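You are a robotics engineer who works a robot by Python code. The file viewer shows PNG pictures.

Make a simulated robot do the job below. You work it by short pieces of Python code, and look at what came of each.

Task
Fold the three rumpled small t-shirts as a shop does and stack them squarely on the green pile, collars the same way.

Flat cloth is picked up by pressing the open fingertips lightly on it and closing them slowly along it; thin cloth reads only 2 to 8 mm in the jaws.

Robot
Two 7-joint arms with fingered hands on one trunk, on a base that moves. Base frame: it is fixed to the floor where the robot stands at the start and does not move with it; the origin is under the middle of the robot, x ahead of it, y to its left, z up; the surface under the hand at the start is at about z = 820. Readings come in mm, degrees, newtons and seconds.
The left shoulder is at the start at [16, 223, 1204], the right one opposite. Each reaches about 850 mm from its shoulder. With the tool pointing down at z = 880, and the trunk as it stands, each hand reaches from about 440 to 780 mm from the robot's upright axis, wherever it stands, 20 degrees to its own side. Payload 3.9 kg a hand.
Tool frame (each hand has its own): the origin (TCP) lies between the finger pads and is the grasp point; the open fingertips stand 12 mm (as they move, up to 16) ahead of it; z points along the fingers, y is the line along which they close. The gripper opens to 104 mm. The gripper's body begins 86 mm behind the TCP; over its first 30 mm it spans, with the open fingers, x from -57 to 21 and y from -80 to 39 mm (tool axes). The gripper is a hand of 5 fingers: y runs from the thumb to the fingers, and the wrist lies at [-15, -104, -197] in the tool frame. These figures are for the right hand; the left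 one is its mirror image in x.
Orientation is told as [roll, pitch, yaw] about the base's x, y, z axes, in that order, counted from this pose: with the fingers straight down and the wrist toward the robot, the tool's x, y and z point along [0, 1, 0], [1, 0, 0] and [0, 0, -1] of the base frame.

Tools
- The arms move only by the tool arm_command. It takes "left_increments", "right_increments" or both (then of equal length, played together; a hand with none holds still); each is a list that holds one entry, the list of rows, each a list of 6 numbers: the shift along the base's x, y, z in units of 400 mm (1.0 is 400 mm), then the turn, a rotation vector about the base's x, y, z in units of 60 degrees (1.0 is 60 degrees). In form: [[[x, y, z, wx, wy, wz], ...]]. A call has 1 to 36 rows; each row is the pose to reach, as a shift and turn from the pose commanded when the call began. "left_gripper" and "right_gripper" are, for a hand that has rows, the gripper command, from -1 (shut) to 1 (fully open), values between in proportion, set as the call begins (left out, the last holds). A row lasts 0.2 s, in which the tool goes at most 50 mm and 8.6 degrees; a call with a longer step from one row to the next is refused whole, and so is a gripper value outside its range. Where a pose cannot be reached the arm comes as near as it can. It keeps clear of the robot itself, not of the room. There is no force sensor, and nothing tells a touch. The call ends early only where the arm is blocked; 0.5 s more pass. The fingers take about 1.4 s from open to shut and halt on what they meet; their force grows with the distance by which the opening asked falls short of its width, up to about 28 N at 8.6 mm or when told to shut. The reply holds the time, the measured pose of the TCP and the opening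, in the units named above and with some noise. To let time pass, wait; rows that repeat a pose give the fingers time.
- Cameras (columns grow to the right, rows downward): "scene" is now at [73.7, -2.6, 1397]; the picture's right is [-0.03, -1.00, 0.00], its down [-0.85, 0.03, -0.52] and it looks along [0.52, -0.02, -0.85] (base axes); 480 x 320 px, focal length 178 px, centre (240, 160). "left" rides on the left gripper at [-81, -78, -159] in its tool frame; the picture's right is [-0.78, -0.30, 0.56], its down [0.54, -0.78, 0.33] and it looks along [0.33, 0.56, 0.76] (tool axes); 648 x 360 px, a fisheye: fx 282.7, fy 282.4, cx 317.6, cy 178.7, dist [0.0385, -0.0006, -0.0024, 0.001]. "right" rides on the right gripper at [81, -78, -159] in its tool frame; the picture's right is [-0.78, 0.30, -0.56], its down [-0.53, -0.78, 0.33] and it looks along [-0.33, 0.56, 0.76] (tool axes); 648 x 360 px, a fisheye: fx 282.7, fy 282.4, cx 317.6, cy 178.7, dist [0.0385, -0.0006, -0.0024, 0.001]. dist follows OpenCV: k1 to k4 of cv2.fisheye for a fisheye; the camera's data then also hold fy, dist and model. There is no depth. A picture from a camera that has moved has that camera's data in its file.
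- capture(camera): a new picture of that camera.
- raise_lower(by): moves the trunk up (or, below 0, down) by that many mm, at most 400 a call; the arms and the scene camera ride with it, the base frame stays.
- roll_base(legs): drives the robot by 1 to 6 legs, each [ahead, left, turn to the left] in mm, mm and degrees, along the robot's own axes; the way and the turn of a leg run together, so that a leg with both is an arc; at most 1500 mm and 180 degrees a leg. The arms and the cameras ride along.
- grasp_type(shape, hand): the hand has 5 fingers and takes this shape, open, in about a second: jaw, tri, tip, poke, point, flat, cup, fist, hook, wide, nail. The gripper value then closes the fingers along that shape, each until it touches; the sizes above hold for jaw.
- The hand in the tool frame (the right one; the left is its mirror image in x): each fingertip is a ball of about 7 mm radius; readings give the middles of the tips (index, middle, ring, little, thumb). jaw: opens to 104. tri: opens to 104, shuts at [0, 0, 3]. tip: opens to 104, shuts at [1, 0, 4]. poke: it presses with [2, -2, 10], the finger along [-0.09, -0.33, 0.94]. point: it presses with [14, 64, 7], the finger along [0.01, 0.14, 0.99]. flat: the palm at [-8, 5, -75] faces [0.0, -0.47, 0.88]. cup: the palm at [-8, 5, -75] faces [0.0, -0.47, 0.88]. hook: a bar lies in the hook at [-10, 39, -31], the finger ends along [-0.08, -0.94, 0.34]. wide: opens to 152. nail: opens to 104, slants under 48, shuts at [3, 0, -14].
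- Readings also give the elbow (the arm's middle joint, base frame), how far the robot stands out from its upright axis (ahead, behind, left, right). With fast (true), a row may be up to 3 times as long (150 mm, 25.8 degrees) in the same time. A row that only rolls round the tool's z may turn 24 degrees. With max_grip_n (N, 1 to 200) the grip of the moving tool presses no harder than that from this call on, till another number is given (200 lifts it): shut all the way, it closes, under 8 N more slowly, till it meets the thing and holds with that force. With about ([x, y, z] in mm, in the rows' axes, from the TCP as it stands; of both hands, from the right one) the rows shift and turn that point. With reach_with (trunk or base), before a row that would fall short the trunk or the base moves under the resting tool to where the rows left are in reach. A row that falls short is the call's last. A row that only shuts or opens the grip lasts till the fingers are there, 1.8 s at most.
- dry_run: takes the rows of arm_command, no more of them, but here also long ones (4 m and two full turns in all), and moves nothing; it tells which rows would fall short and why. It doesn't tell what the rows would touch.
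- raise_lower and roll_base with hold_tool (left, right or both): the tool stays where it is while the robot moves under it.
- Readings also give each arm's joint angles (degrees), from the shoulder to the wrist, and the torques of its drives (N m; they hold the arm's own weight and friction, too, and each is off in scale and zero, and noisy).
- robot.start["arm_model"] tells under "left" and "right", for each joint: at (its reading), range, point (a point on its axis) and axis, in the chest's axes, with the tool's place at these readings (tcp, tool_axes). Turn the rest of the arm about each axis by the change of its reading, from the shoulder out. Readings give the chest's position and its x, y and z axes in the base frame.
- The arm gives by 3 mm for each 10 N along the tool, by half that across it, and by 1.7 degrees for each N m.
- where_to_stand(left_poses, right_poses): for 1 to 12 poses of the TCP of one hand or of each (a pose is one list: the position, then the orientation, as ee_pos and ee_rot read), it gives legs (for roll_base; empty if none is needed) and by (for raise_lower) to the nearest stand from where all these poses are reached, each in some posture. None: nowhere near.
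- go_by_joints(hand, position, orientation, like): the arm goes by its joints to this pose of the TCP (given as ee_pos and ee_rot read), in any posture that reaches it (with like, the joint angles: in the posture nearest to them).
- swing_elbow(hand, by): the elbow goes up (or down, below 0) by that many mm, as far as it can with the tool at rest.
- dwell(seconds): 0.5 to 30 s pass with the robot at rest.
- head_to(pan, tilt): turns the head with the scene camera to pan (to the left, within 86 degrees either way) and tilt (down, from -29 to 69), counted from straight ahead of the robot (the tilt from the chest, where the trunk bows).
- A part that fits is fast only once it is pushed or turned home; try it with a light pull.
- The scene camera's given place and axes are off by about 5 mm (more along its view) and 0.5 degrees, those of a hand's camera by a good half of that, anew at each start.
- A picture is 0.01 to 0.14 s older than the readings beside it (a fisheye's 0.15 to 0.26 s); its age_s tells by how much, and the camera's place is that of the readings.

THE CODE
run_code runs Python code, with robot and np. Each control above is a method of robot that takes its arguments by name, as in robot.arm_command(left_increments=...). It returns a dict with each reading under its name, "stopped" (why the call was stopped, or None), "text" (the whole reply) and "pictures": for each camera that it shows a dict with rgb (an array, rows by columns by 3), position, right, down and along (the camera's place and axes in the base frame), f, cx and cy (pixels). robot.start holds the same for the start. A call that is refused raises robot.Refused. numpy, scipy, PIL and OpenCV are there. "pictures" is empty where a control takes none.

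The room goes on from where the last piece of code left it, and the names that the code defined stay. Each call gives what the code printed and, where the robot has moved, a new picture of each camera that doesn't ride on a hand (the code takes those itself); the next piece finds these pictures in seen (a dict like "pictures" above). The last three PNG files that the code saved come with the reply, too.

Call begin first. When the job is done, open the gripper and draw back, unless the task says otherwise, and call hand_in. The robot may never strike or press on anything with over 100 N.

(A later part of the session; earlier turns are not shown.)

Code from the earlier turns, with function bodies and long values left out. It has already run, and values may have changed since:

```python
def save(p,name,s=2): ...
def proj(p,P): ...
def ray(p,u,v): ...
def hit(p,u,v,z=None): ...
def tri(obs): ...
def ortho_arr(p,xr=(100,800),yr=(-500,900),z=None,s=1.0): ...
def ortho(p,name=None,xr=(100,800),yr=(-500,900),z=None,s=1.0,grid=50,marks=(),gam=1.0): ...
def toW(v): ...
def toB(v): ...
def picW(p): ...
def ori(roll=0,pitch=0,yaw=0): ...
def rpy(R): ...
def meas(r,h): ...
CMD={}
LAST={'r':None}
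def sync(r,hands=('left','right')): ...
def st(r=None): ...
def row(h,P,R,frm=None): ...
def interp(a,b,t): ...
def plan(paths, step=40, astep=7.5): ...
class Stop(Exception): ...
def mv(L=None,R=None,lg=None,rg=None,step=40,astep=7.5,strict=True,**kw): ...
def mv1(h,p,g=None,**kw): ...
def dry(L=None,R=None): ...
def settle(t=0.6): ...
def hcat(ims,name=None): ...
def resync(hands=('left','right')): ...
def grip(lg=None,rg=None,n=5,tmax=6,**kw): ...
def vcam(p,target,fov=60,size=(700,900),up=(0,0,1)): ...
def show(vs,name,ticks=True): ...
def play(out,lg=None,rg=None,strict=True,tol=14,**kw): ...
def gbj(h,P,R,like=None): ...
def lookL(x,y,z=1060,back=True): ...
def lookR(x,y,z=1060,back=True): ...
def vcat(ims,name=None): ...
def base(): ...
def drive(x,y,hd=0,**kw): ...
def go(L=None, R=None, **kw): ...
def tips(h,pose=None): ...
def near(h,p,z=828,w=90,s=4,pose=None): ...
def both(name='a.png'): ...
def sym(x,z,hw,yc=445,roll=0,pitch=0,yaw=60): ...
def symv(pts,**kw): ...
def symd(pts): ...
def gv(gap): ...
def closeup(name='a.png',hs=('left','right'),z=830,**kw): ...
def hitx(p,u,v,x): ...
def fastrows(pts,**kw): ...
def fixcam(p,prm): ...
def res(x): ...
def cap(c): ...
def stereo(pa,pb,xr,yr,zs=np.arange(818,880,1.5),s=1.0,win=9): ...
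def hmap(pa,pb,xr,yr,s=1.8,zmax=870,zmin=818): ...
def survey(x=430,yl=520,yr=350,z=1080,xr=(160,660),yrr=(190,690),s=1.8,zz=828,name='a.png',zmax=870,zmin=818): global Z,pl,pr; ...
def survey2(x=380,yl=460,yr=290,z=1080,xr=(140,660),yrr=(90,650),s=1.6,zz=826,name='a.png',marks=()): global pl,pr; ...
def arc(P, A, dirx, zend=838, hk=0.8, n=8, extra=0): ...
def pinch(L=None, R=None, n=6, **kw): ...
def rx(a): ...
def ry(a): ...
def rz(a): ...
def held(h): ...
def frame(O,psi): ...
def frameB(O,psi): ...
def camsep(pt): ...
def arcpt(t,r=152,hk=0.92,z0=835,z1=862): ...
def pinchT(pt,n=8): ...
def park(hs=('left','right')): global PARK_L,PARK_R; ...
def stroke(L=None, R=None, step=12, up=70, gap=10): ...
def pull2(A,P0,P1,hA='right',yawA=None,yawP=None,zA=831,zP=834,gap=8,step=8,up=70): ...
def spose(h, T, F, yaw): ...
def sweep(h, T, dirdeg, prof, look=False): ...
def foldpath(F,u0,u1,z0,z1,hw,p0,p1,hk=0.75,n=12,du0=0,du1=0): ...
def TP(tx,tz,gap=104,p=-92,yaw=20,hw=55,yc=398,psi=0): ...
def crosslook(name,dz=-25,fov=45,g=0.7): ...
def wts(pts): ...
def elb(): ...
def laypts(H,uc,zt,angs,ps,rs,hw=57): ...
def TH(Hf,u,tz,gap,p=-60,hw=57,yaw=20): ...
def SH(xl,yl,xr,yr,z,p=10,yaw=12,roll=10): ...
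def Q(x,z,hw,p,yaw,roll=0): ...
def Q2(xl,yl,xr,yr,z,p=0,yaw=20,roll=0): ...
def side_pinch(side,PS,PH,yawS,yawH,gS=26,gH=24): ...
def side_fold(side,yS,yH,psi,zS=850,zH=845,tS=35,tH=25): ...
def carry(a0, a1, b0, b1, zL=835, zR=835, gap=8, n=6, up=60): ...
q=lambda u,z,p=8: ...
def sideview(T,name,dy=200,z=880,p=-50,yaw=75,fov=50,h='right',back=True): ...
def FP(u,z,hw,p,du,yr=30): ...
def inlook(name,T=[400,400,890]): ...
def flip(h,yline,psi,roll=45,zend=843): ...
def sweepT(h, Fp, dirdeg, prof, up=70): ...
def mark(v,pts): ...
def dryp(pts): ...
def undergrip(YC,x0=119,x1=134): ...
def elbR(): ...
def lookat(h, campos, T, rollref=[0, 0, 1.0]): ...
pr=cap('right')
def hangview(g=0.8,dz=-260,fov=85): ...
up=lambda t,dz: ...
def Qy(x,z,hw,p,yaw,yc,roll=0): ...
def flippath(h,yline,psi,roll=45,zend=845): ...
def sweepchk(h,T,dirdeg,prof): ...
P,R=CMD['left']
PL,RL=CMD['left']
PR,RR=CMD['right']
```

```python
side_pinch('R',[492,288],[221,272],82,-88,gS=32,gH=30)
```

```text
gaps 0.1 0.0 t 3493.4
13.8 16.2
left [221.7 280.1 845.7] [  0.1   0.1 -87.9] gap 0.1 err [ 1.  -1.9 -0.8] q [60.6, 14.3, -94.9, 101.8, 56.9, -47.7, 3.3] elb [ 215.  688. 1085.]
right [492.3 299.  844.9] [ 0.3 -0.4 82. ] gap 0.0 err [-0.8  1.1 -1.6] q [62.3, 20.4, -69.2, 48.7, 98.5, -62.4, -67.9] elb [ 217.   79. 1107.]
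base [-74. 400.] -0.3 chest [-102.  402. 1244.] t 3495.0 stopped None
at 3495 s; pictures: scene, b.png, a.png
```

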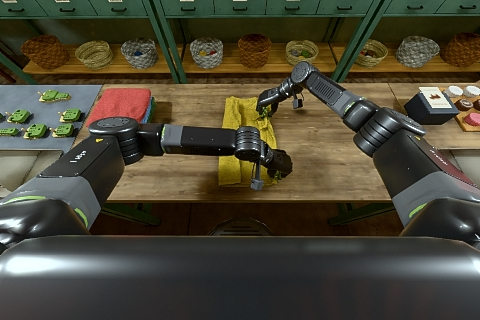

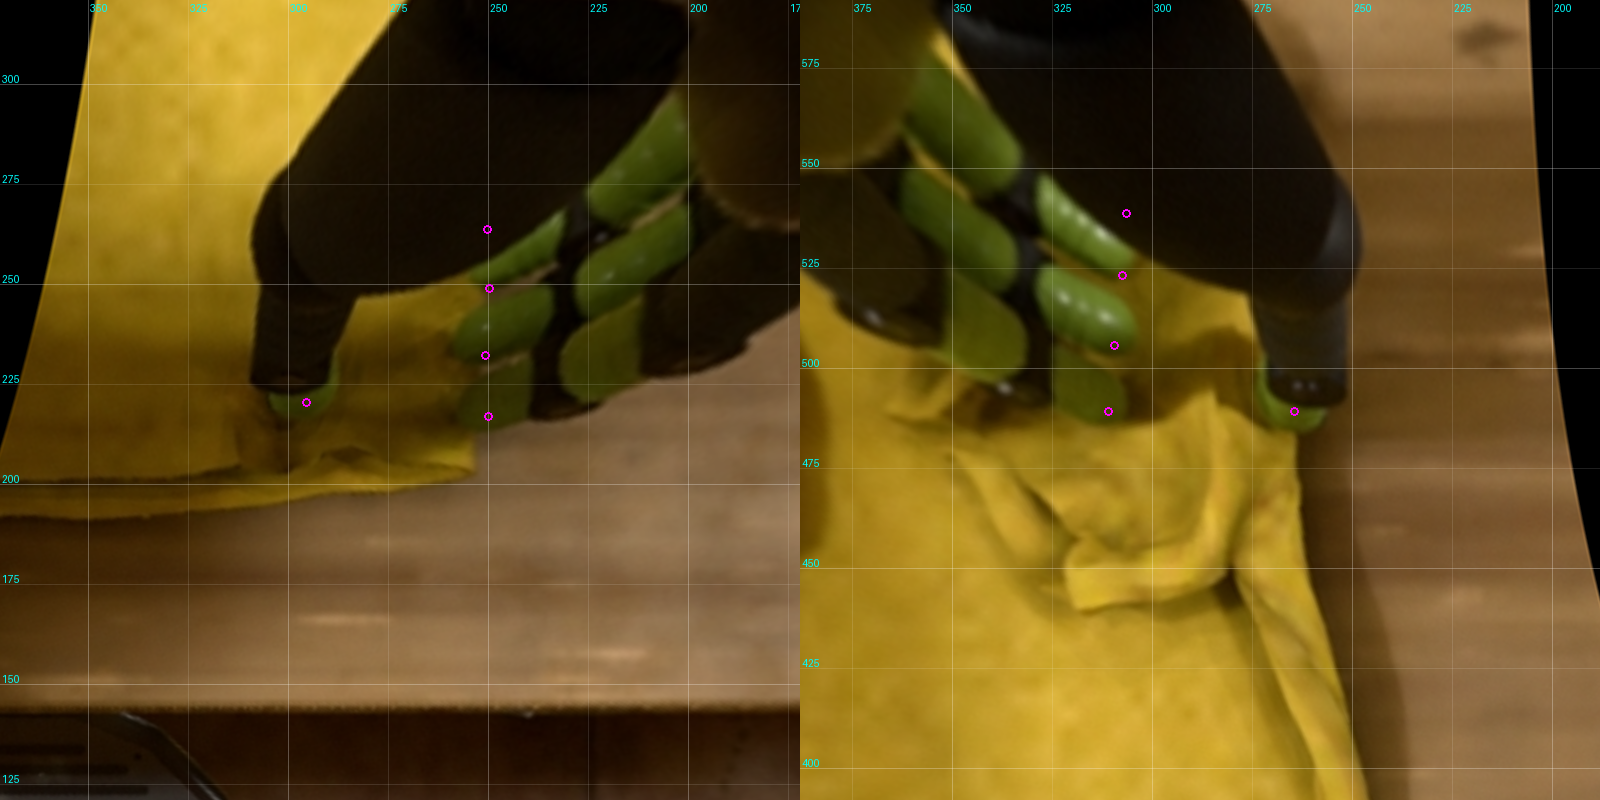

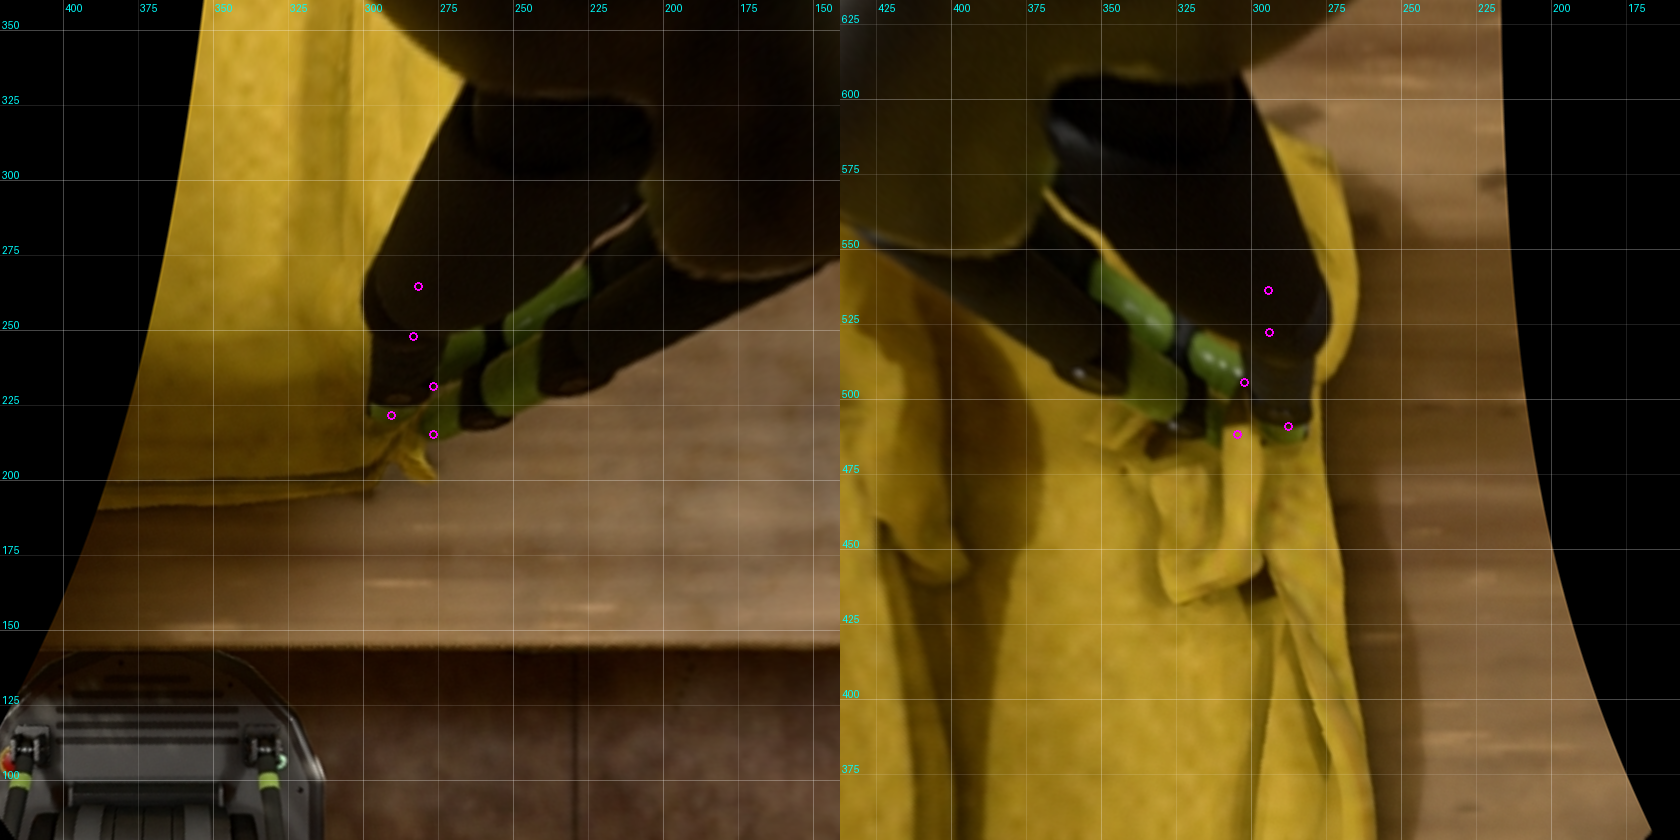

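```python
side_fold('R',334,312,-0.3,zS=854)
```

```text
[493. 370. 854.] [221. 342. 845.] every row is in reach
left fingertips at the last pose, as now bent (base frame): [[190.0, 349.0, 843.0], [207.0, 352.0, 843.0], [222.0, 360.0, 845.0], [238.0, 
13.8 15.5
at 3499 s; pictures: scene, a.png, b.png
```

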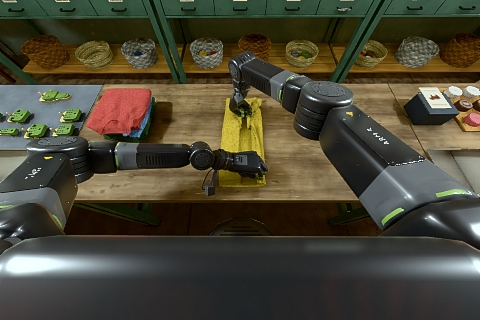

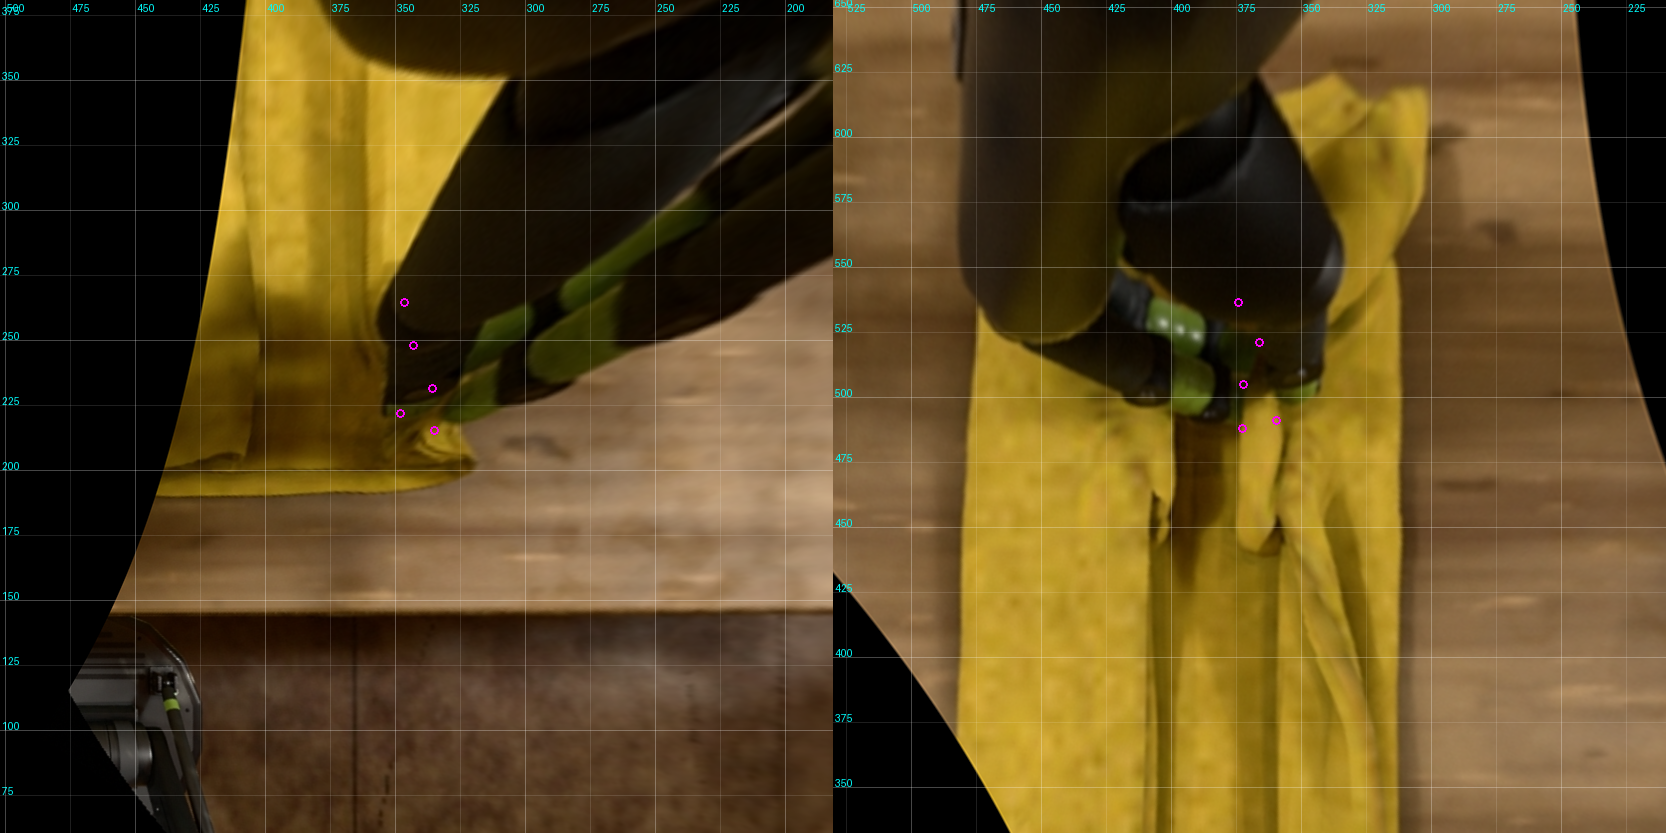

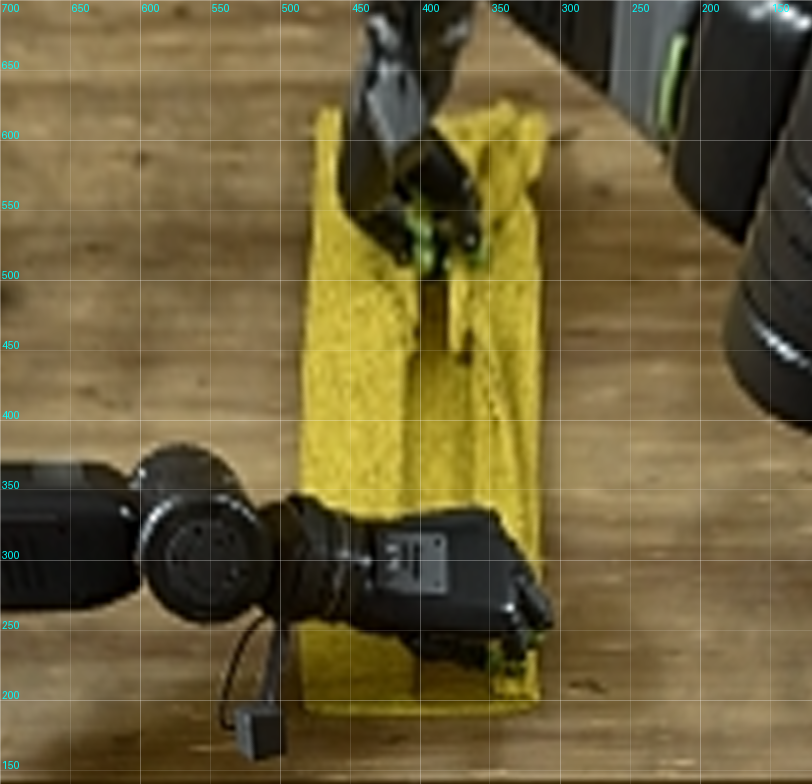

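```python
P,R=CMD['right']
mv(R=[(P+[0,8,10],R),(P+[-1,18,4],R)],step=8)
PL,RL=CMD['left']; PR,RR=CMD['right']
mv(L=(PL+[0,2,0],rx(8)@RL),R=(PR+[0,0,-2],rx(12)@RR),step=8)
grip(gv(28),gv(28))
mv(L=(CMD['left'][0]+[0,22,14],None),R=(CMD['right'][0]+[0,8,28],None),step=8)
mv(L=(CMD['left'][0]+[0,6,80],None),R=(CMD['right'][0]+[0,0,70],None),step=20)
mv(L=([320,490,1000],ori(0,0,-50))); park()
survey(410,500,310,xr=(160,680),yrr=(200,600),s=1.9)
ortho(pr,'b.png',xr=(160,680),yr=(200,600),z=828,s=1.9)
```

```text
gaps 28.2 27.2 t 3503.8
at 3521 s; pictures: scene, a.png, b.png
```

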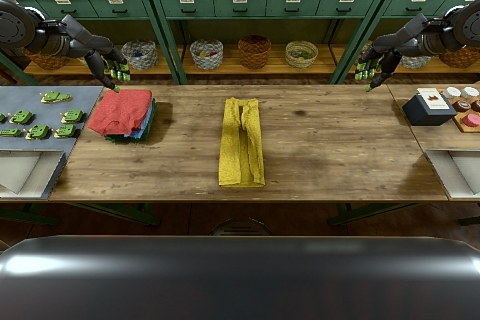

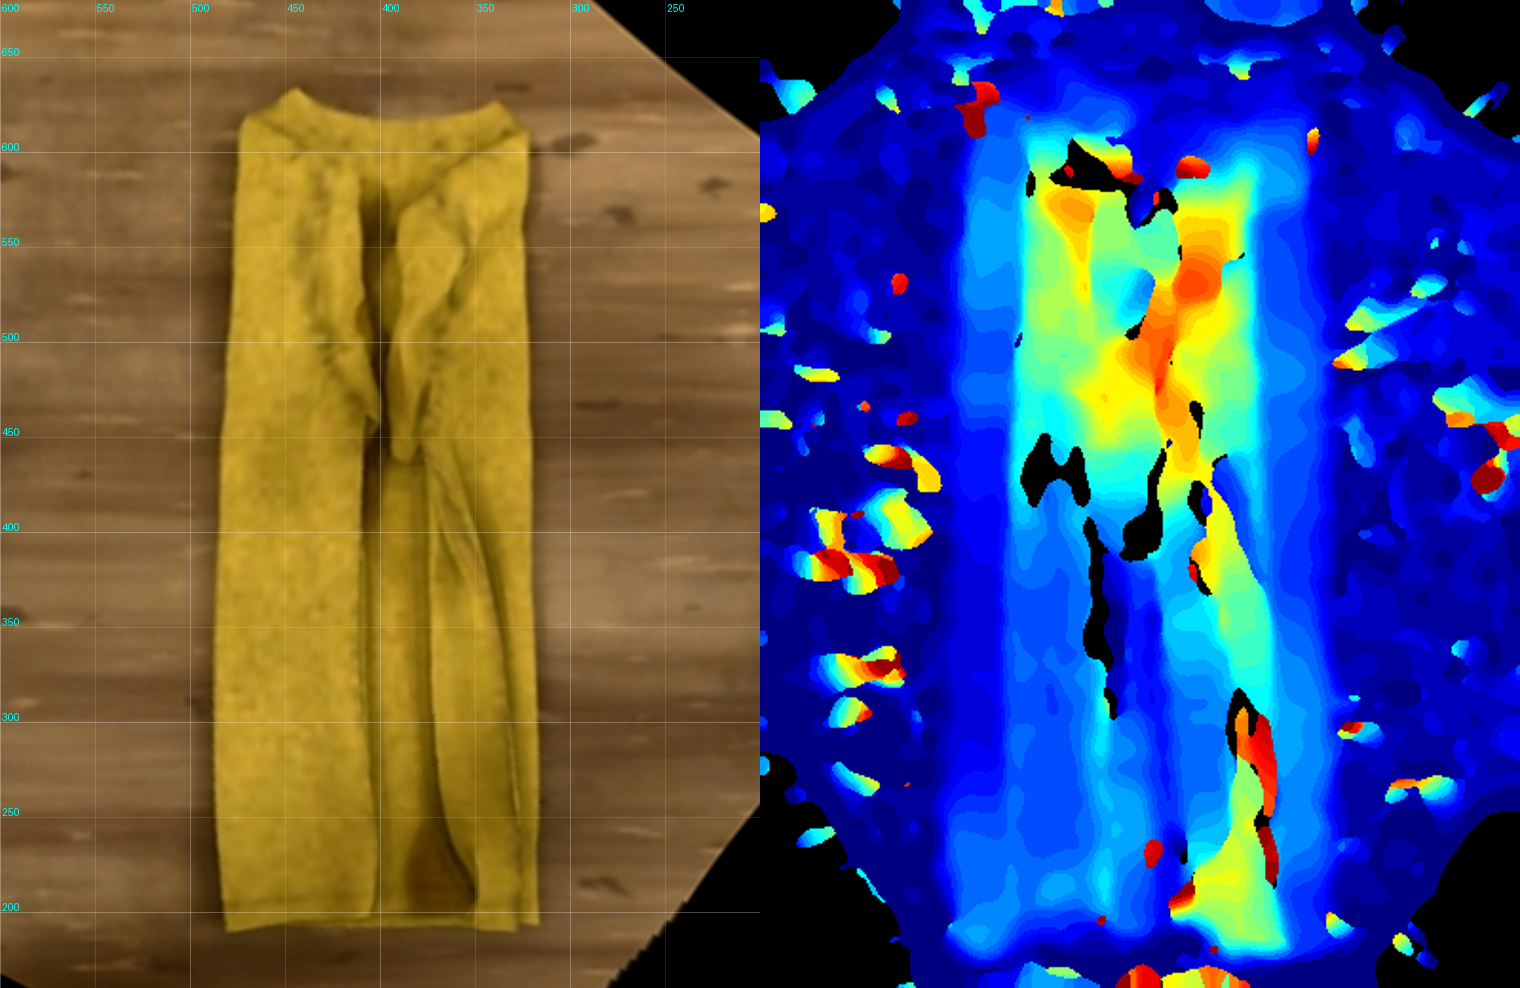

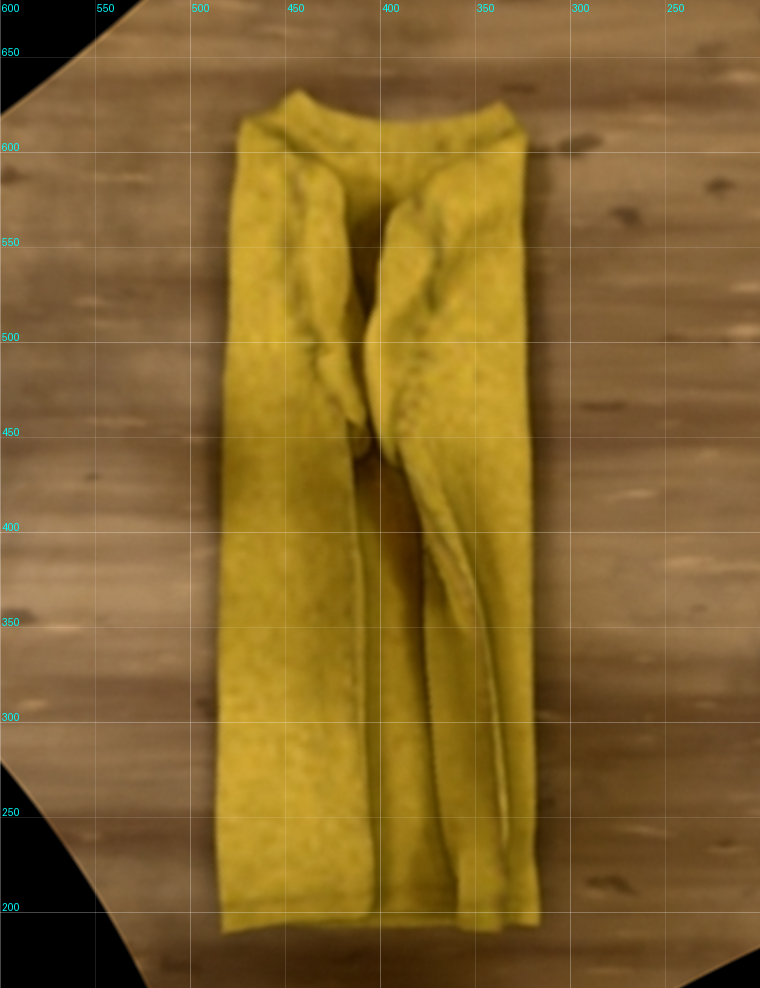

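```python
mv(L=([320,490,1000],ori(0,0,-50)))
pull2([390,330],[232,314],[234,410],hA='right',yawA=75,yawP=-85,zA=834,zP=846,gap=4)
mv(L=([320,490,1000],ori(0,0,-50))); park()
drive(-36,400); park()
sweepT('right',[582,402,826],-95,[(38,834),(58,834)]); park(('right',))
survey(410,500,310,xr=(160,680),yrr=(200,600),s=1.9)
ortho(pr,'b.png',xr=(160,680),yr=(200,600),z=828,s=1.9)
```

```text
camsep 183
base [-3.950e+01  4.049e+02 -1.000e-01]
right hand would fall short: row 1, 2, 3 (row 1: the arm is stretched; short by 12.0 mm and 2.0 degrees; the last pose is in reach with the trunk moved by -200.0 mm; with reach_with the robot looks for a place from which the rows are in reach)
right fingertips at the last pose, as now bent (base fra
at 3551 s; pictures: scene, a.png, b.png
```

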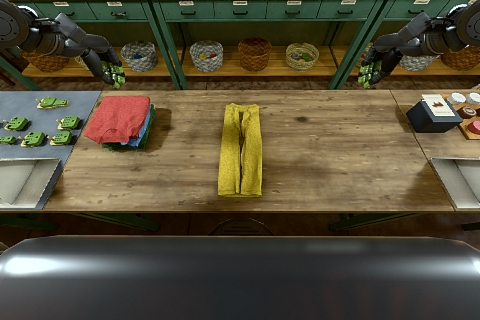

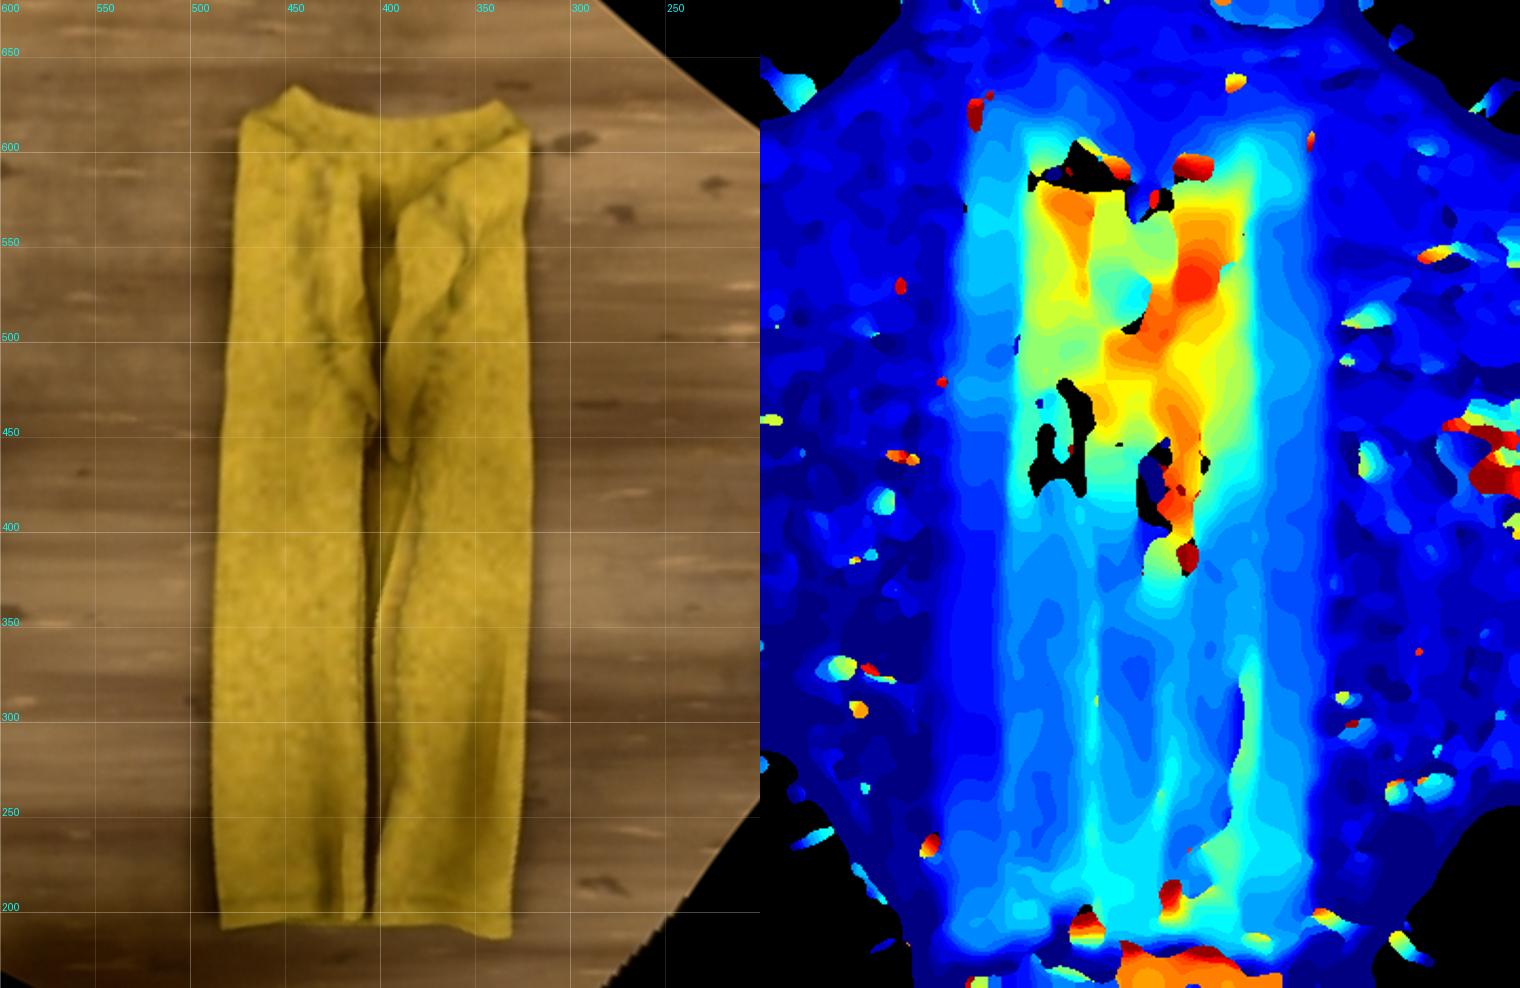

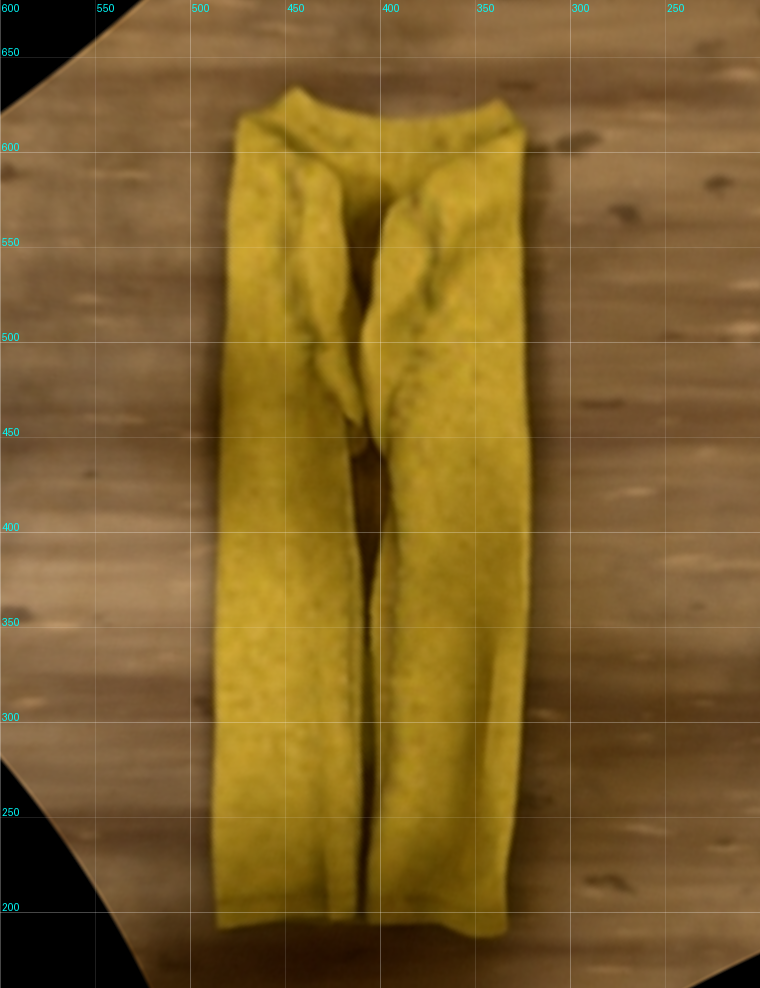

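```python
pull2([520,466],[572,356],[576,338],hA='left',yawA=-50,yawP=45,zA=834,zP=845,gap=4)
park(); drive(-80,402); park()
mv(L=([320,490,1000],ori(0,0,-50)))
pull2([375,345],[213,380],[213,357],hA='right',yawA=75,yawP=-85,zA=835,zP=840,gap=4)
mv(L=([320,490,1000],ori(0,0,-50))); park()
survey2(410,500,310,xr=(160,680),yrr=(250,550),s=2,zz=828)
```

```text
camsep 127
base [-7.840e+01  4.022e+02 -1.000e-01]
camsep 220
at 3594 s; pictures: scene, a.png
```

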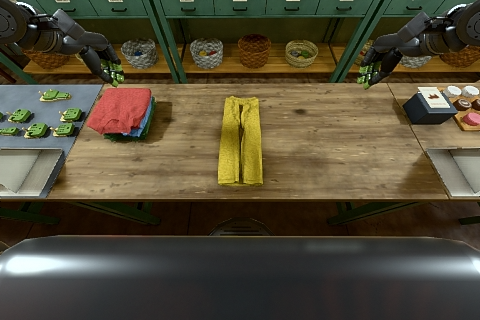

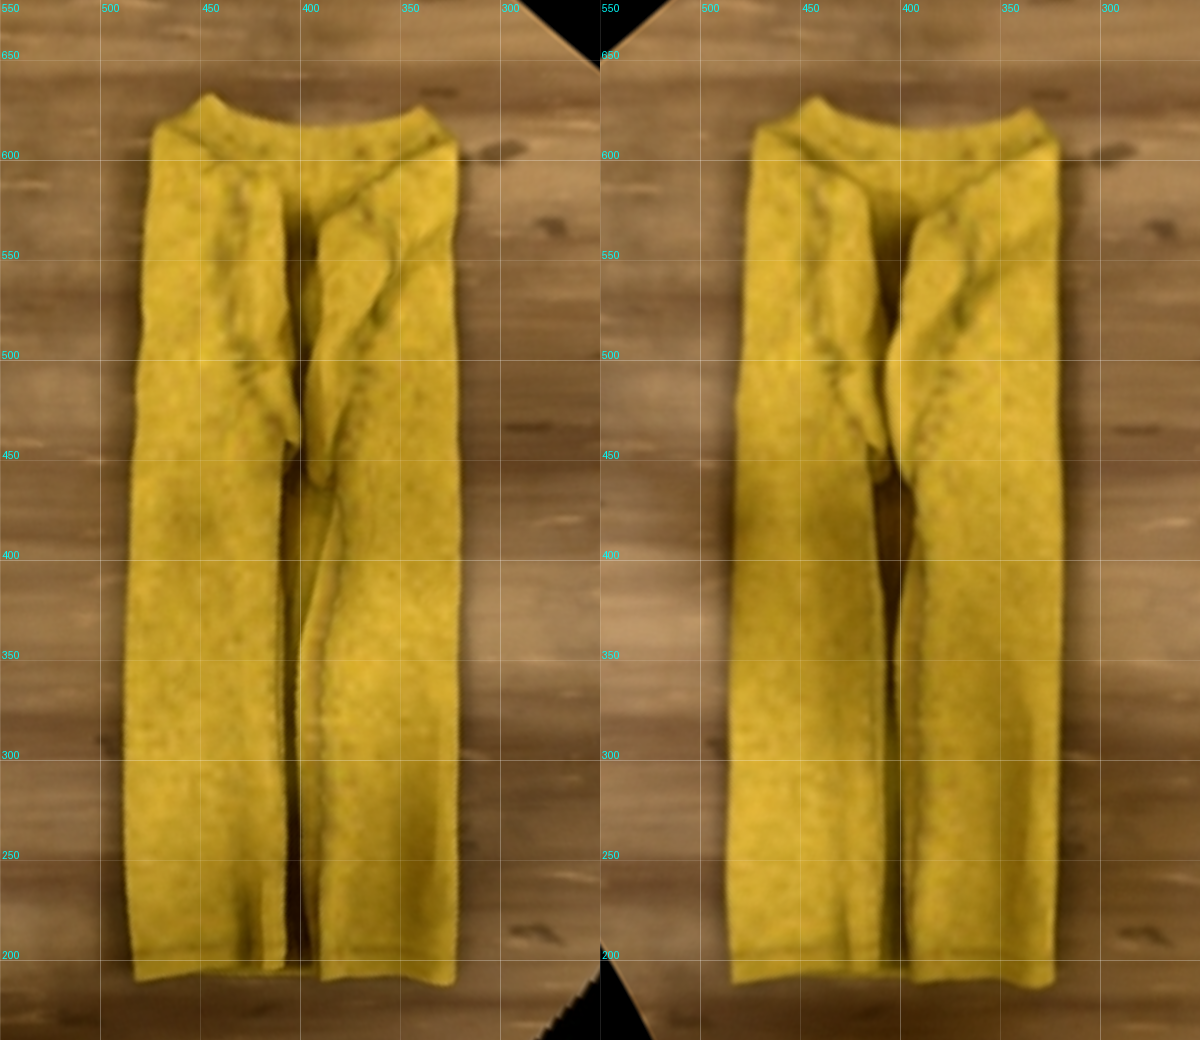

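```python
drive(-38,400); park()
F=frame([629,399.5],-1.0)
t=F(-36,833,56.5,p=6,yaw=23,roll=8,du=1); print('camsep',camsep(t))
print(dry(*t)['text'][:100])
symv([F(-60,960,90,p=6,yaw=23)],lg=gv(38),rg=gv(38))
go(*F(-36,875,56.5,p=6,yaw=23,roll=8,du=1))
symv([t],step=12); settle(0.5)
closeup('a.png',z=828,w=100,s=4); st(); print(np.round(tips('left',meas(LAST['r'],'left'))),np.round(tips('right',meas(LAST['r'],'right'))))
```

```text
base [-4.190e+01  3.992e+02 -1.000e-01]
camsep 70
every row is in reach
left fingertips at the last pose, as now bent (base frame): [[563.0, 492.0, 83
left [594.3 455.5 835.2] [ -9.8   2.4 -24. ] gap 38.5 err [-0.7 -1.1  2.2] q [65.5, 13.7, -80.7, 45.4, 75.1, -39.8, 9.0] elb [ 268.  679. 1112.]
right [593.3 344.3 837.6] [ 9.6  1.9 21.5] gap 38.0 err [2.2 0.6 4.6] q [64.6, 13.9, -79.2, 47.9, 68.7, -40.4, 15.9] elb [ 265.  117. 1110.]
base [-42. 399.] -0.1 chest [ -65.  399. 1246.] t 3605.6 stopped None
[[616. 440. 831.]
 [621. 455. 829.]
 [630. 469. 828.]
 [638. 483. 839.]
 [570. 466. 834.]] [[615. 360. 834.]
 [620. 344. 831.]
 [627. 329. 832.]
 [636. 314. 842.]
 [568. 335. 837.]]
at 3606 s; pictures: scene, a.png
```

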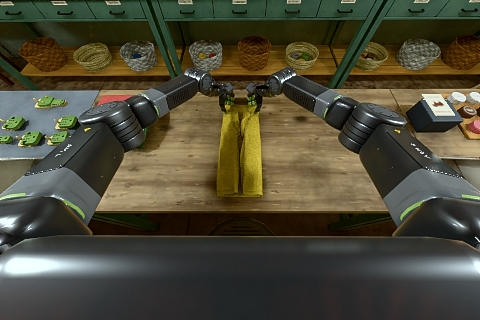

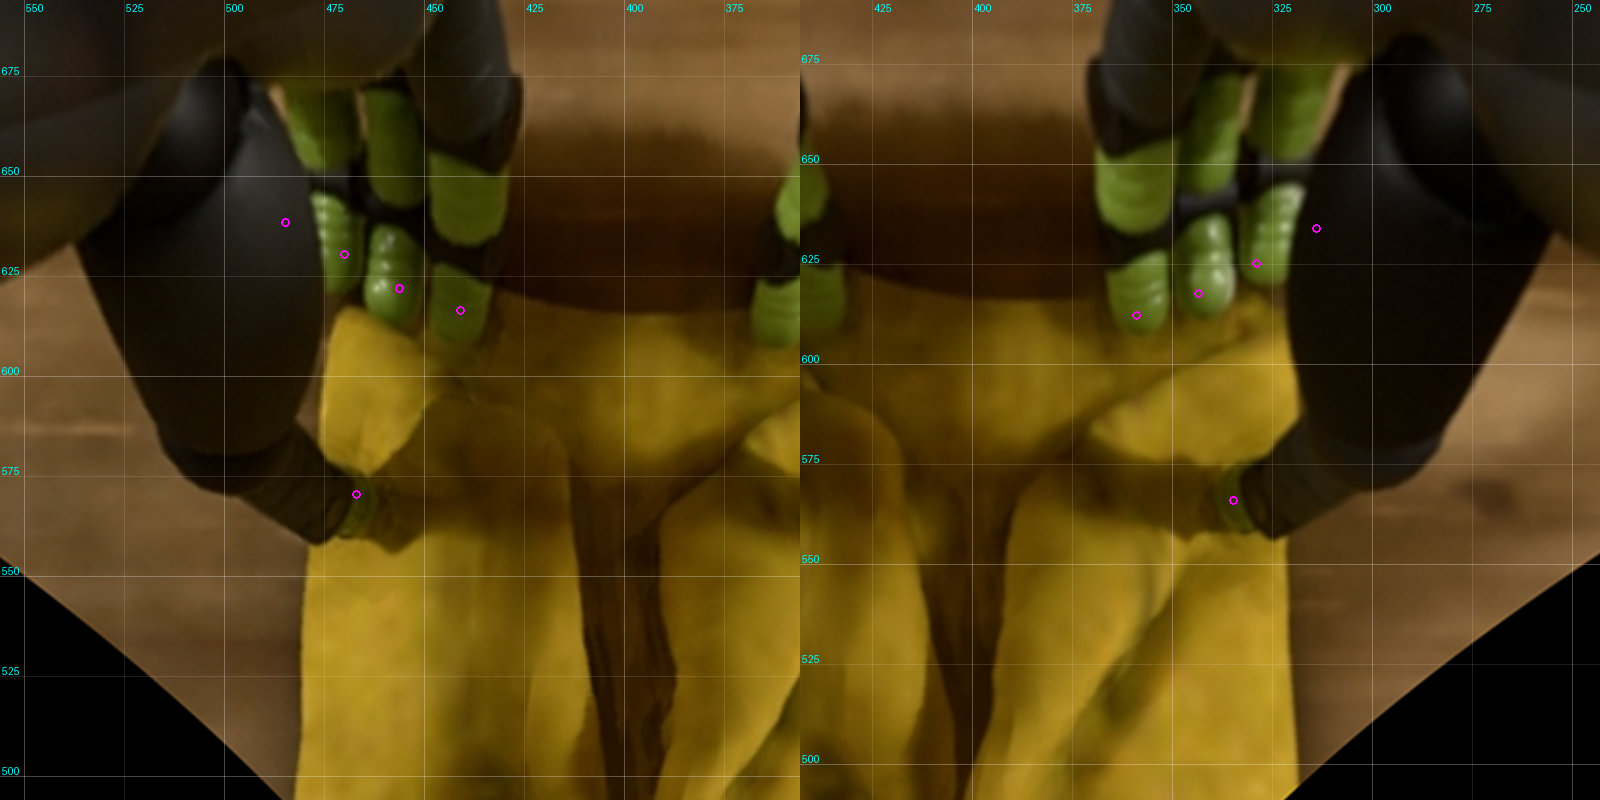

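```python
symv([(F(-36,832.5,56.5,p=7,yaw=23,roll=8,du=1)[0],F(-37,832.5,56.5,p=11,yaw=23,roll=8,du=1)[1])],step=4); settle(0.5)
print(np.round(tips('right',meas(LAST['r'],'right'))))
pinchT((F(-44,831,57.5,p=4,yaw=23,roll=8,du=1)[0],F(-45,831,57.5,p=7,yaw=23,roll=8,du=1)[1]),n=5)
print(held('left'),held('right'))
symv([F(-46,850,58,p=2,yaw=23,du=1),F(-53,880,58,p=-2,yaw=23,du=1)],step=10); settle(0.5)
print(held('left'),held('right'))
closeup('a.png',z=860,w=120,s=3.4); crosslook('b.png')
```

```text
[[614. 358. 833.]
 [620. 343. 829.]
 [626. 328. 829.]
 [636. 313. 838.]
 [568. 334. 837.]]
gaps 0.2 0.1 t 3609.8
14.4 14.4
14.4 13.3
at 3613 s; pictures: scene, a.png, b.png
```

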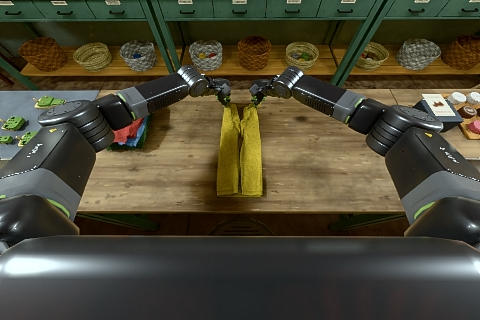

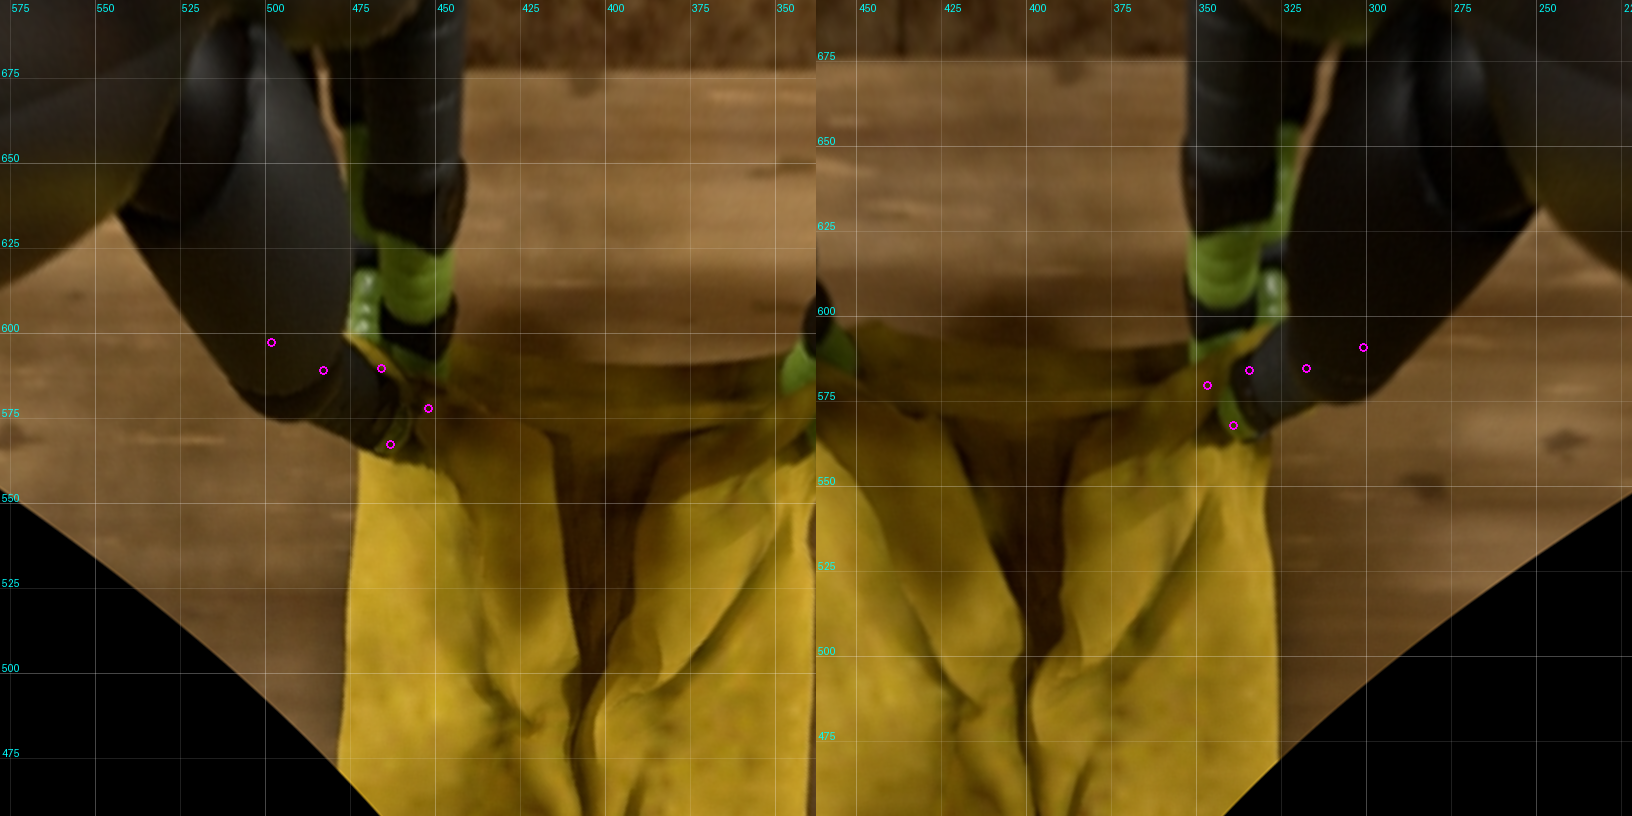

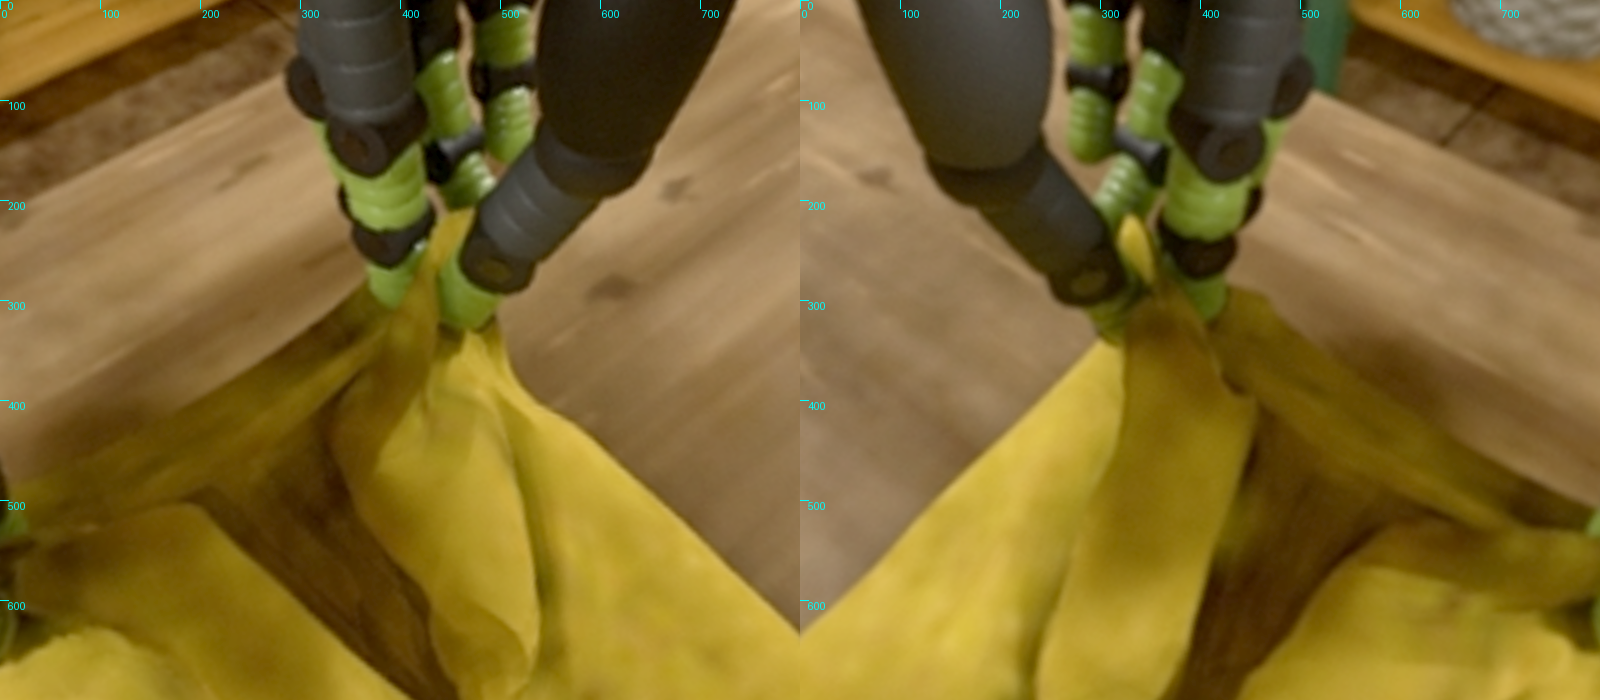

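```python
symv([F(-66,910,58,p=-6,yaw=23,du=1),F(-90,945,58,p=-10,yaw=23,du=1),F(-125,972,58,p=-15,yaw=23),F(-165,988,58,p=-20,yaw=23)],step=16)
print(held('left'),held('right'))
drive(-152,401)
print(CMD['left'][0].round(),CMD['right'][0].round())
pts=[F(-282,985,58,p=-26,yaw=23,v0=-2),F(-314,968,58,p=-32,yaw=23,v0=-2),F(-347,940,58.5,p=-38,yaw=23,v0=-3),F(-372,910,59,p=-42,yaw=23,v0=-3)]
print(dry([p[0] for p in pts],[p[1] for p in pts])['text'][:60],camsep(pts[-1]))
symv(pts,step=16); settle(0.5)
print(held('left'),held('right'))
closeup('a.png',z=828,w=160,s=2.6); inlook('b.png',T=[310,403,860])
```

```text
13.8 13.6
base [-1.431e+02  4.008e+02  3.000e-01]
[355. 461. 988.] [354. 349. 988.]
every row is in reach
left fingertips at the last pose, as n 86
14.8 13.7
at 3623 s; pictures: scene, a.png, b.png
```

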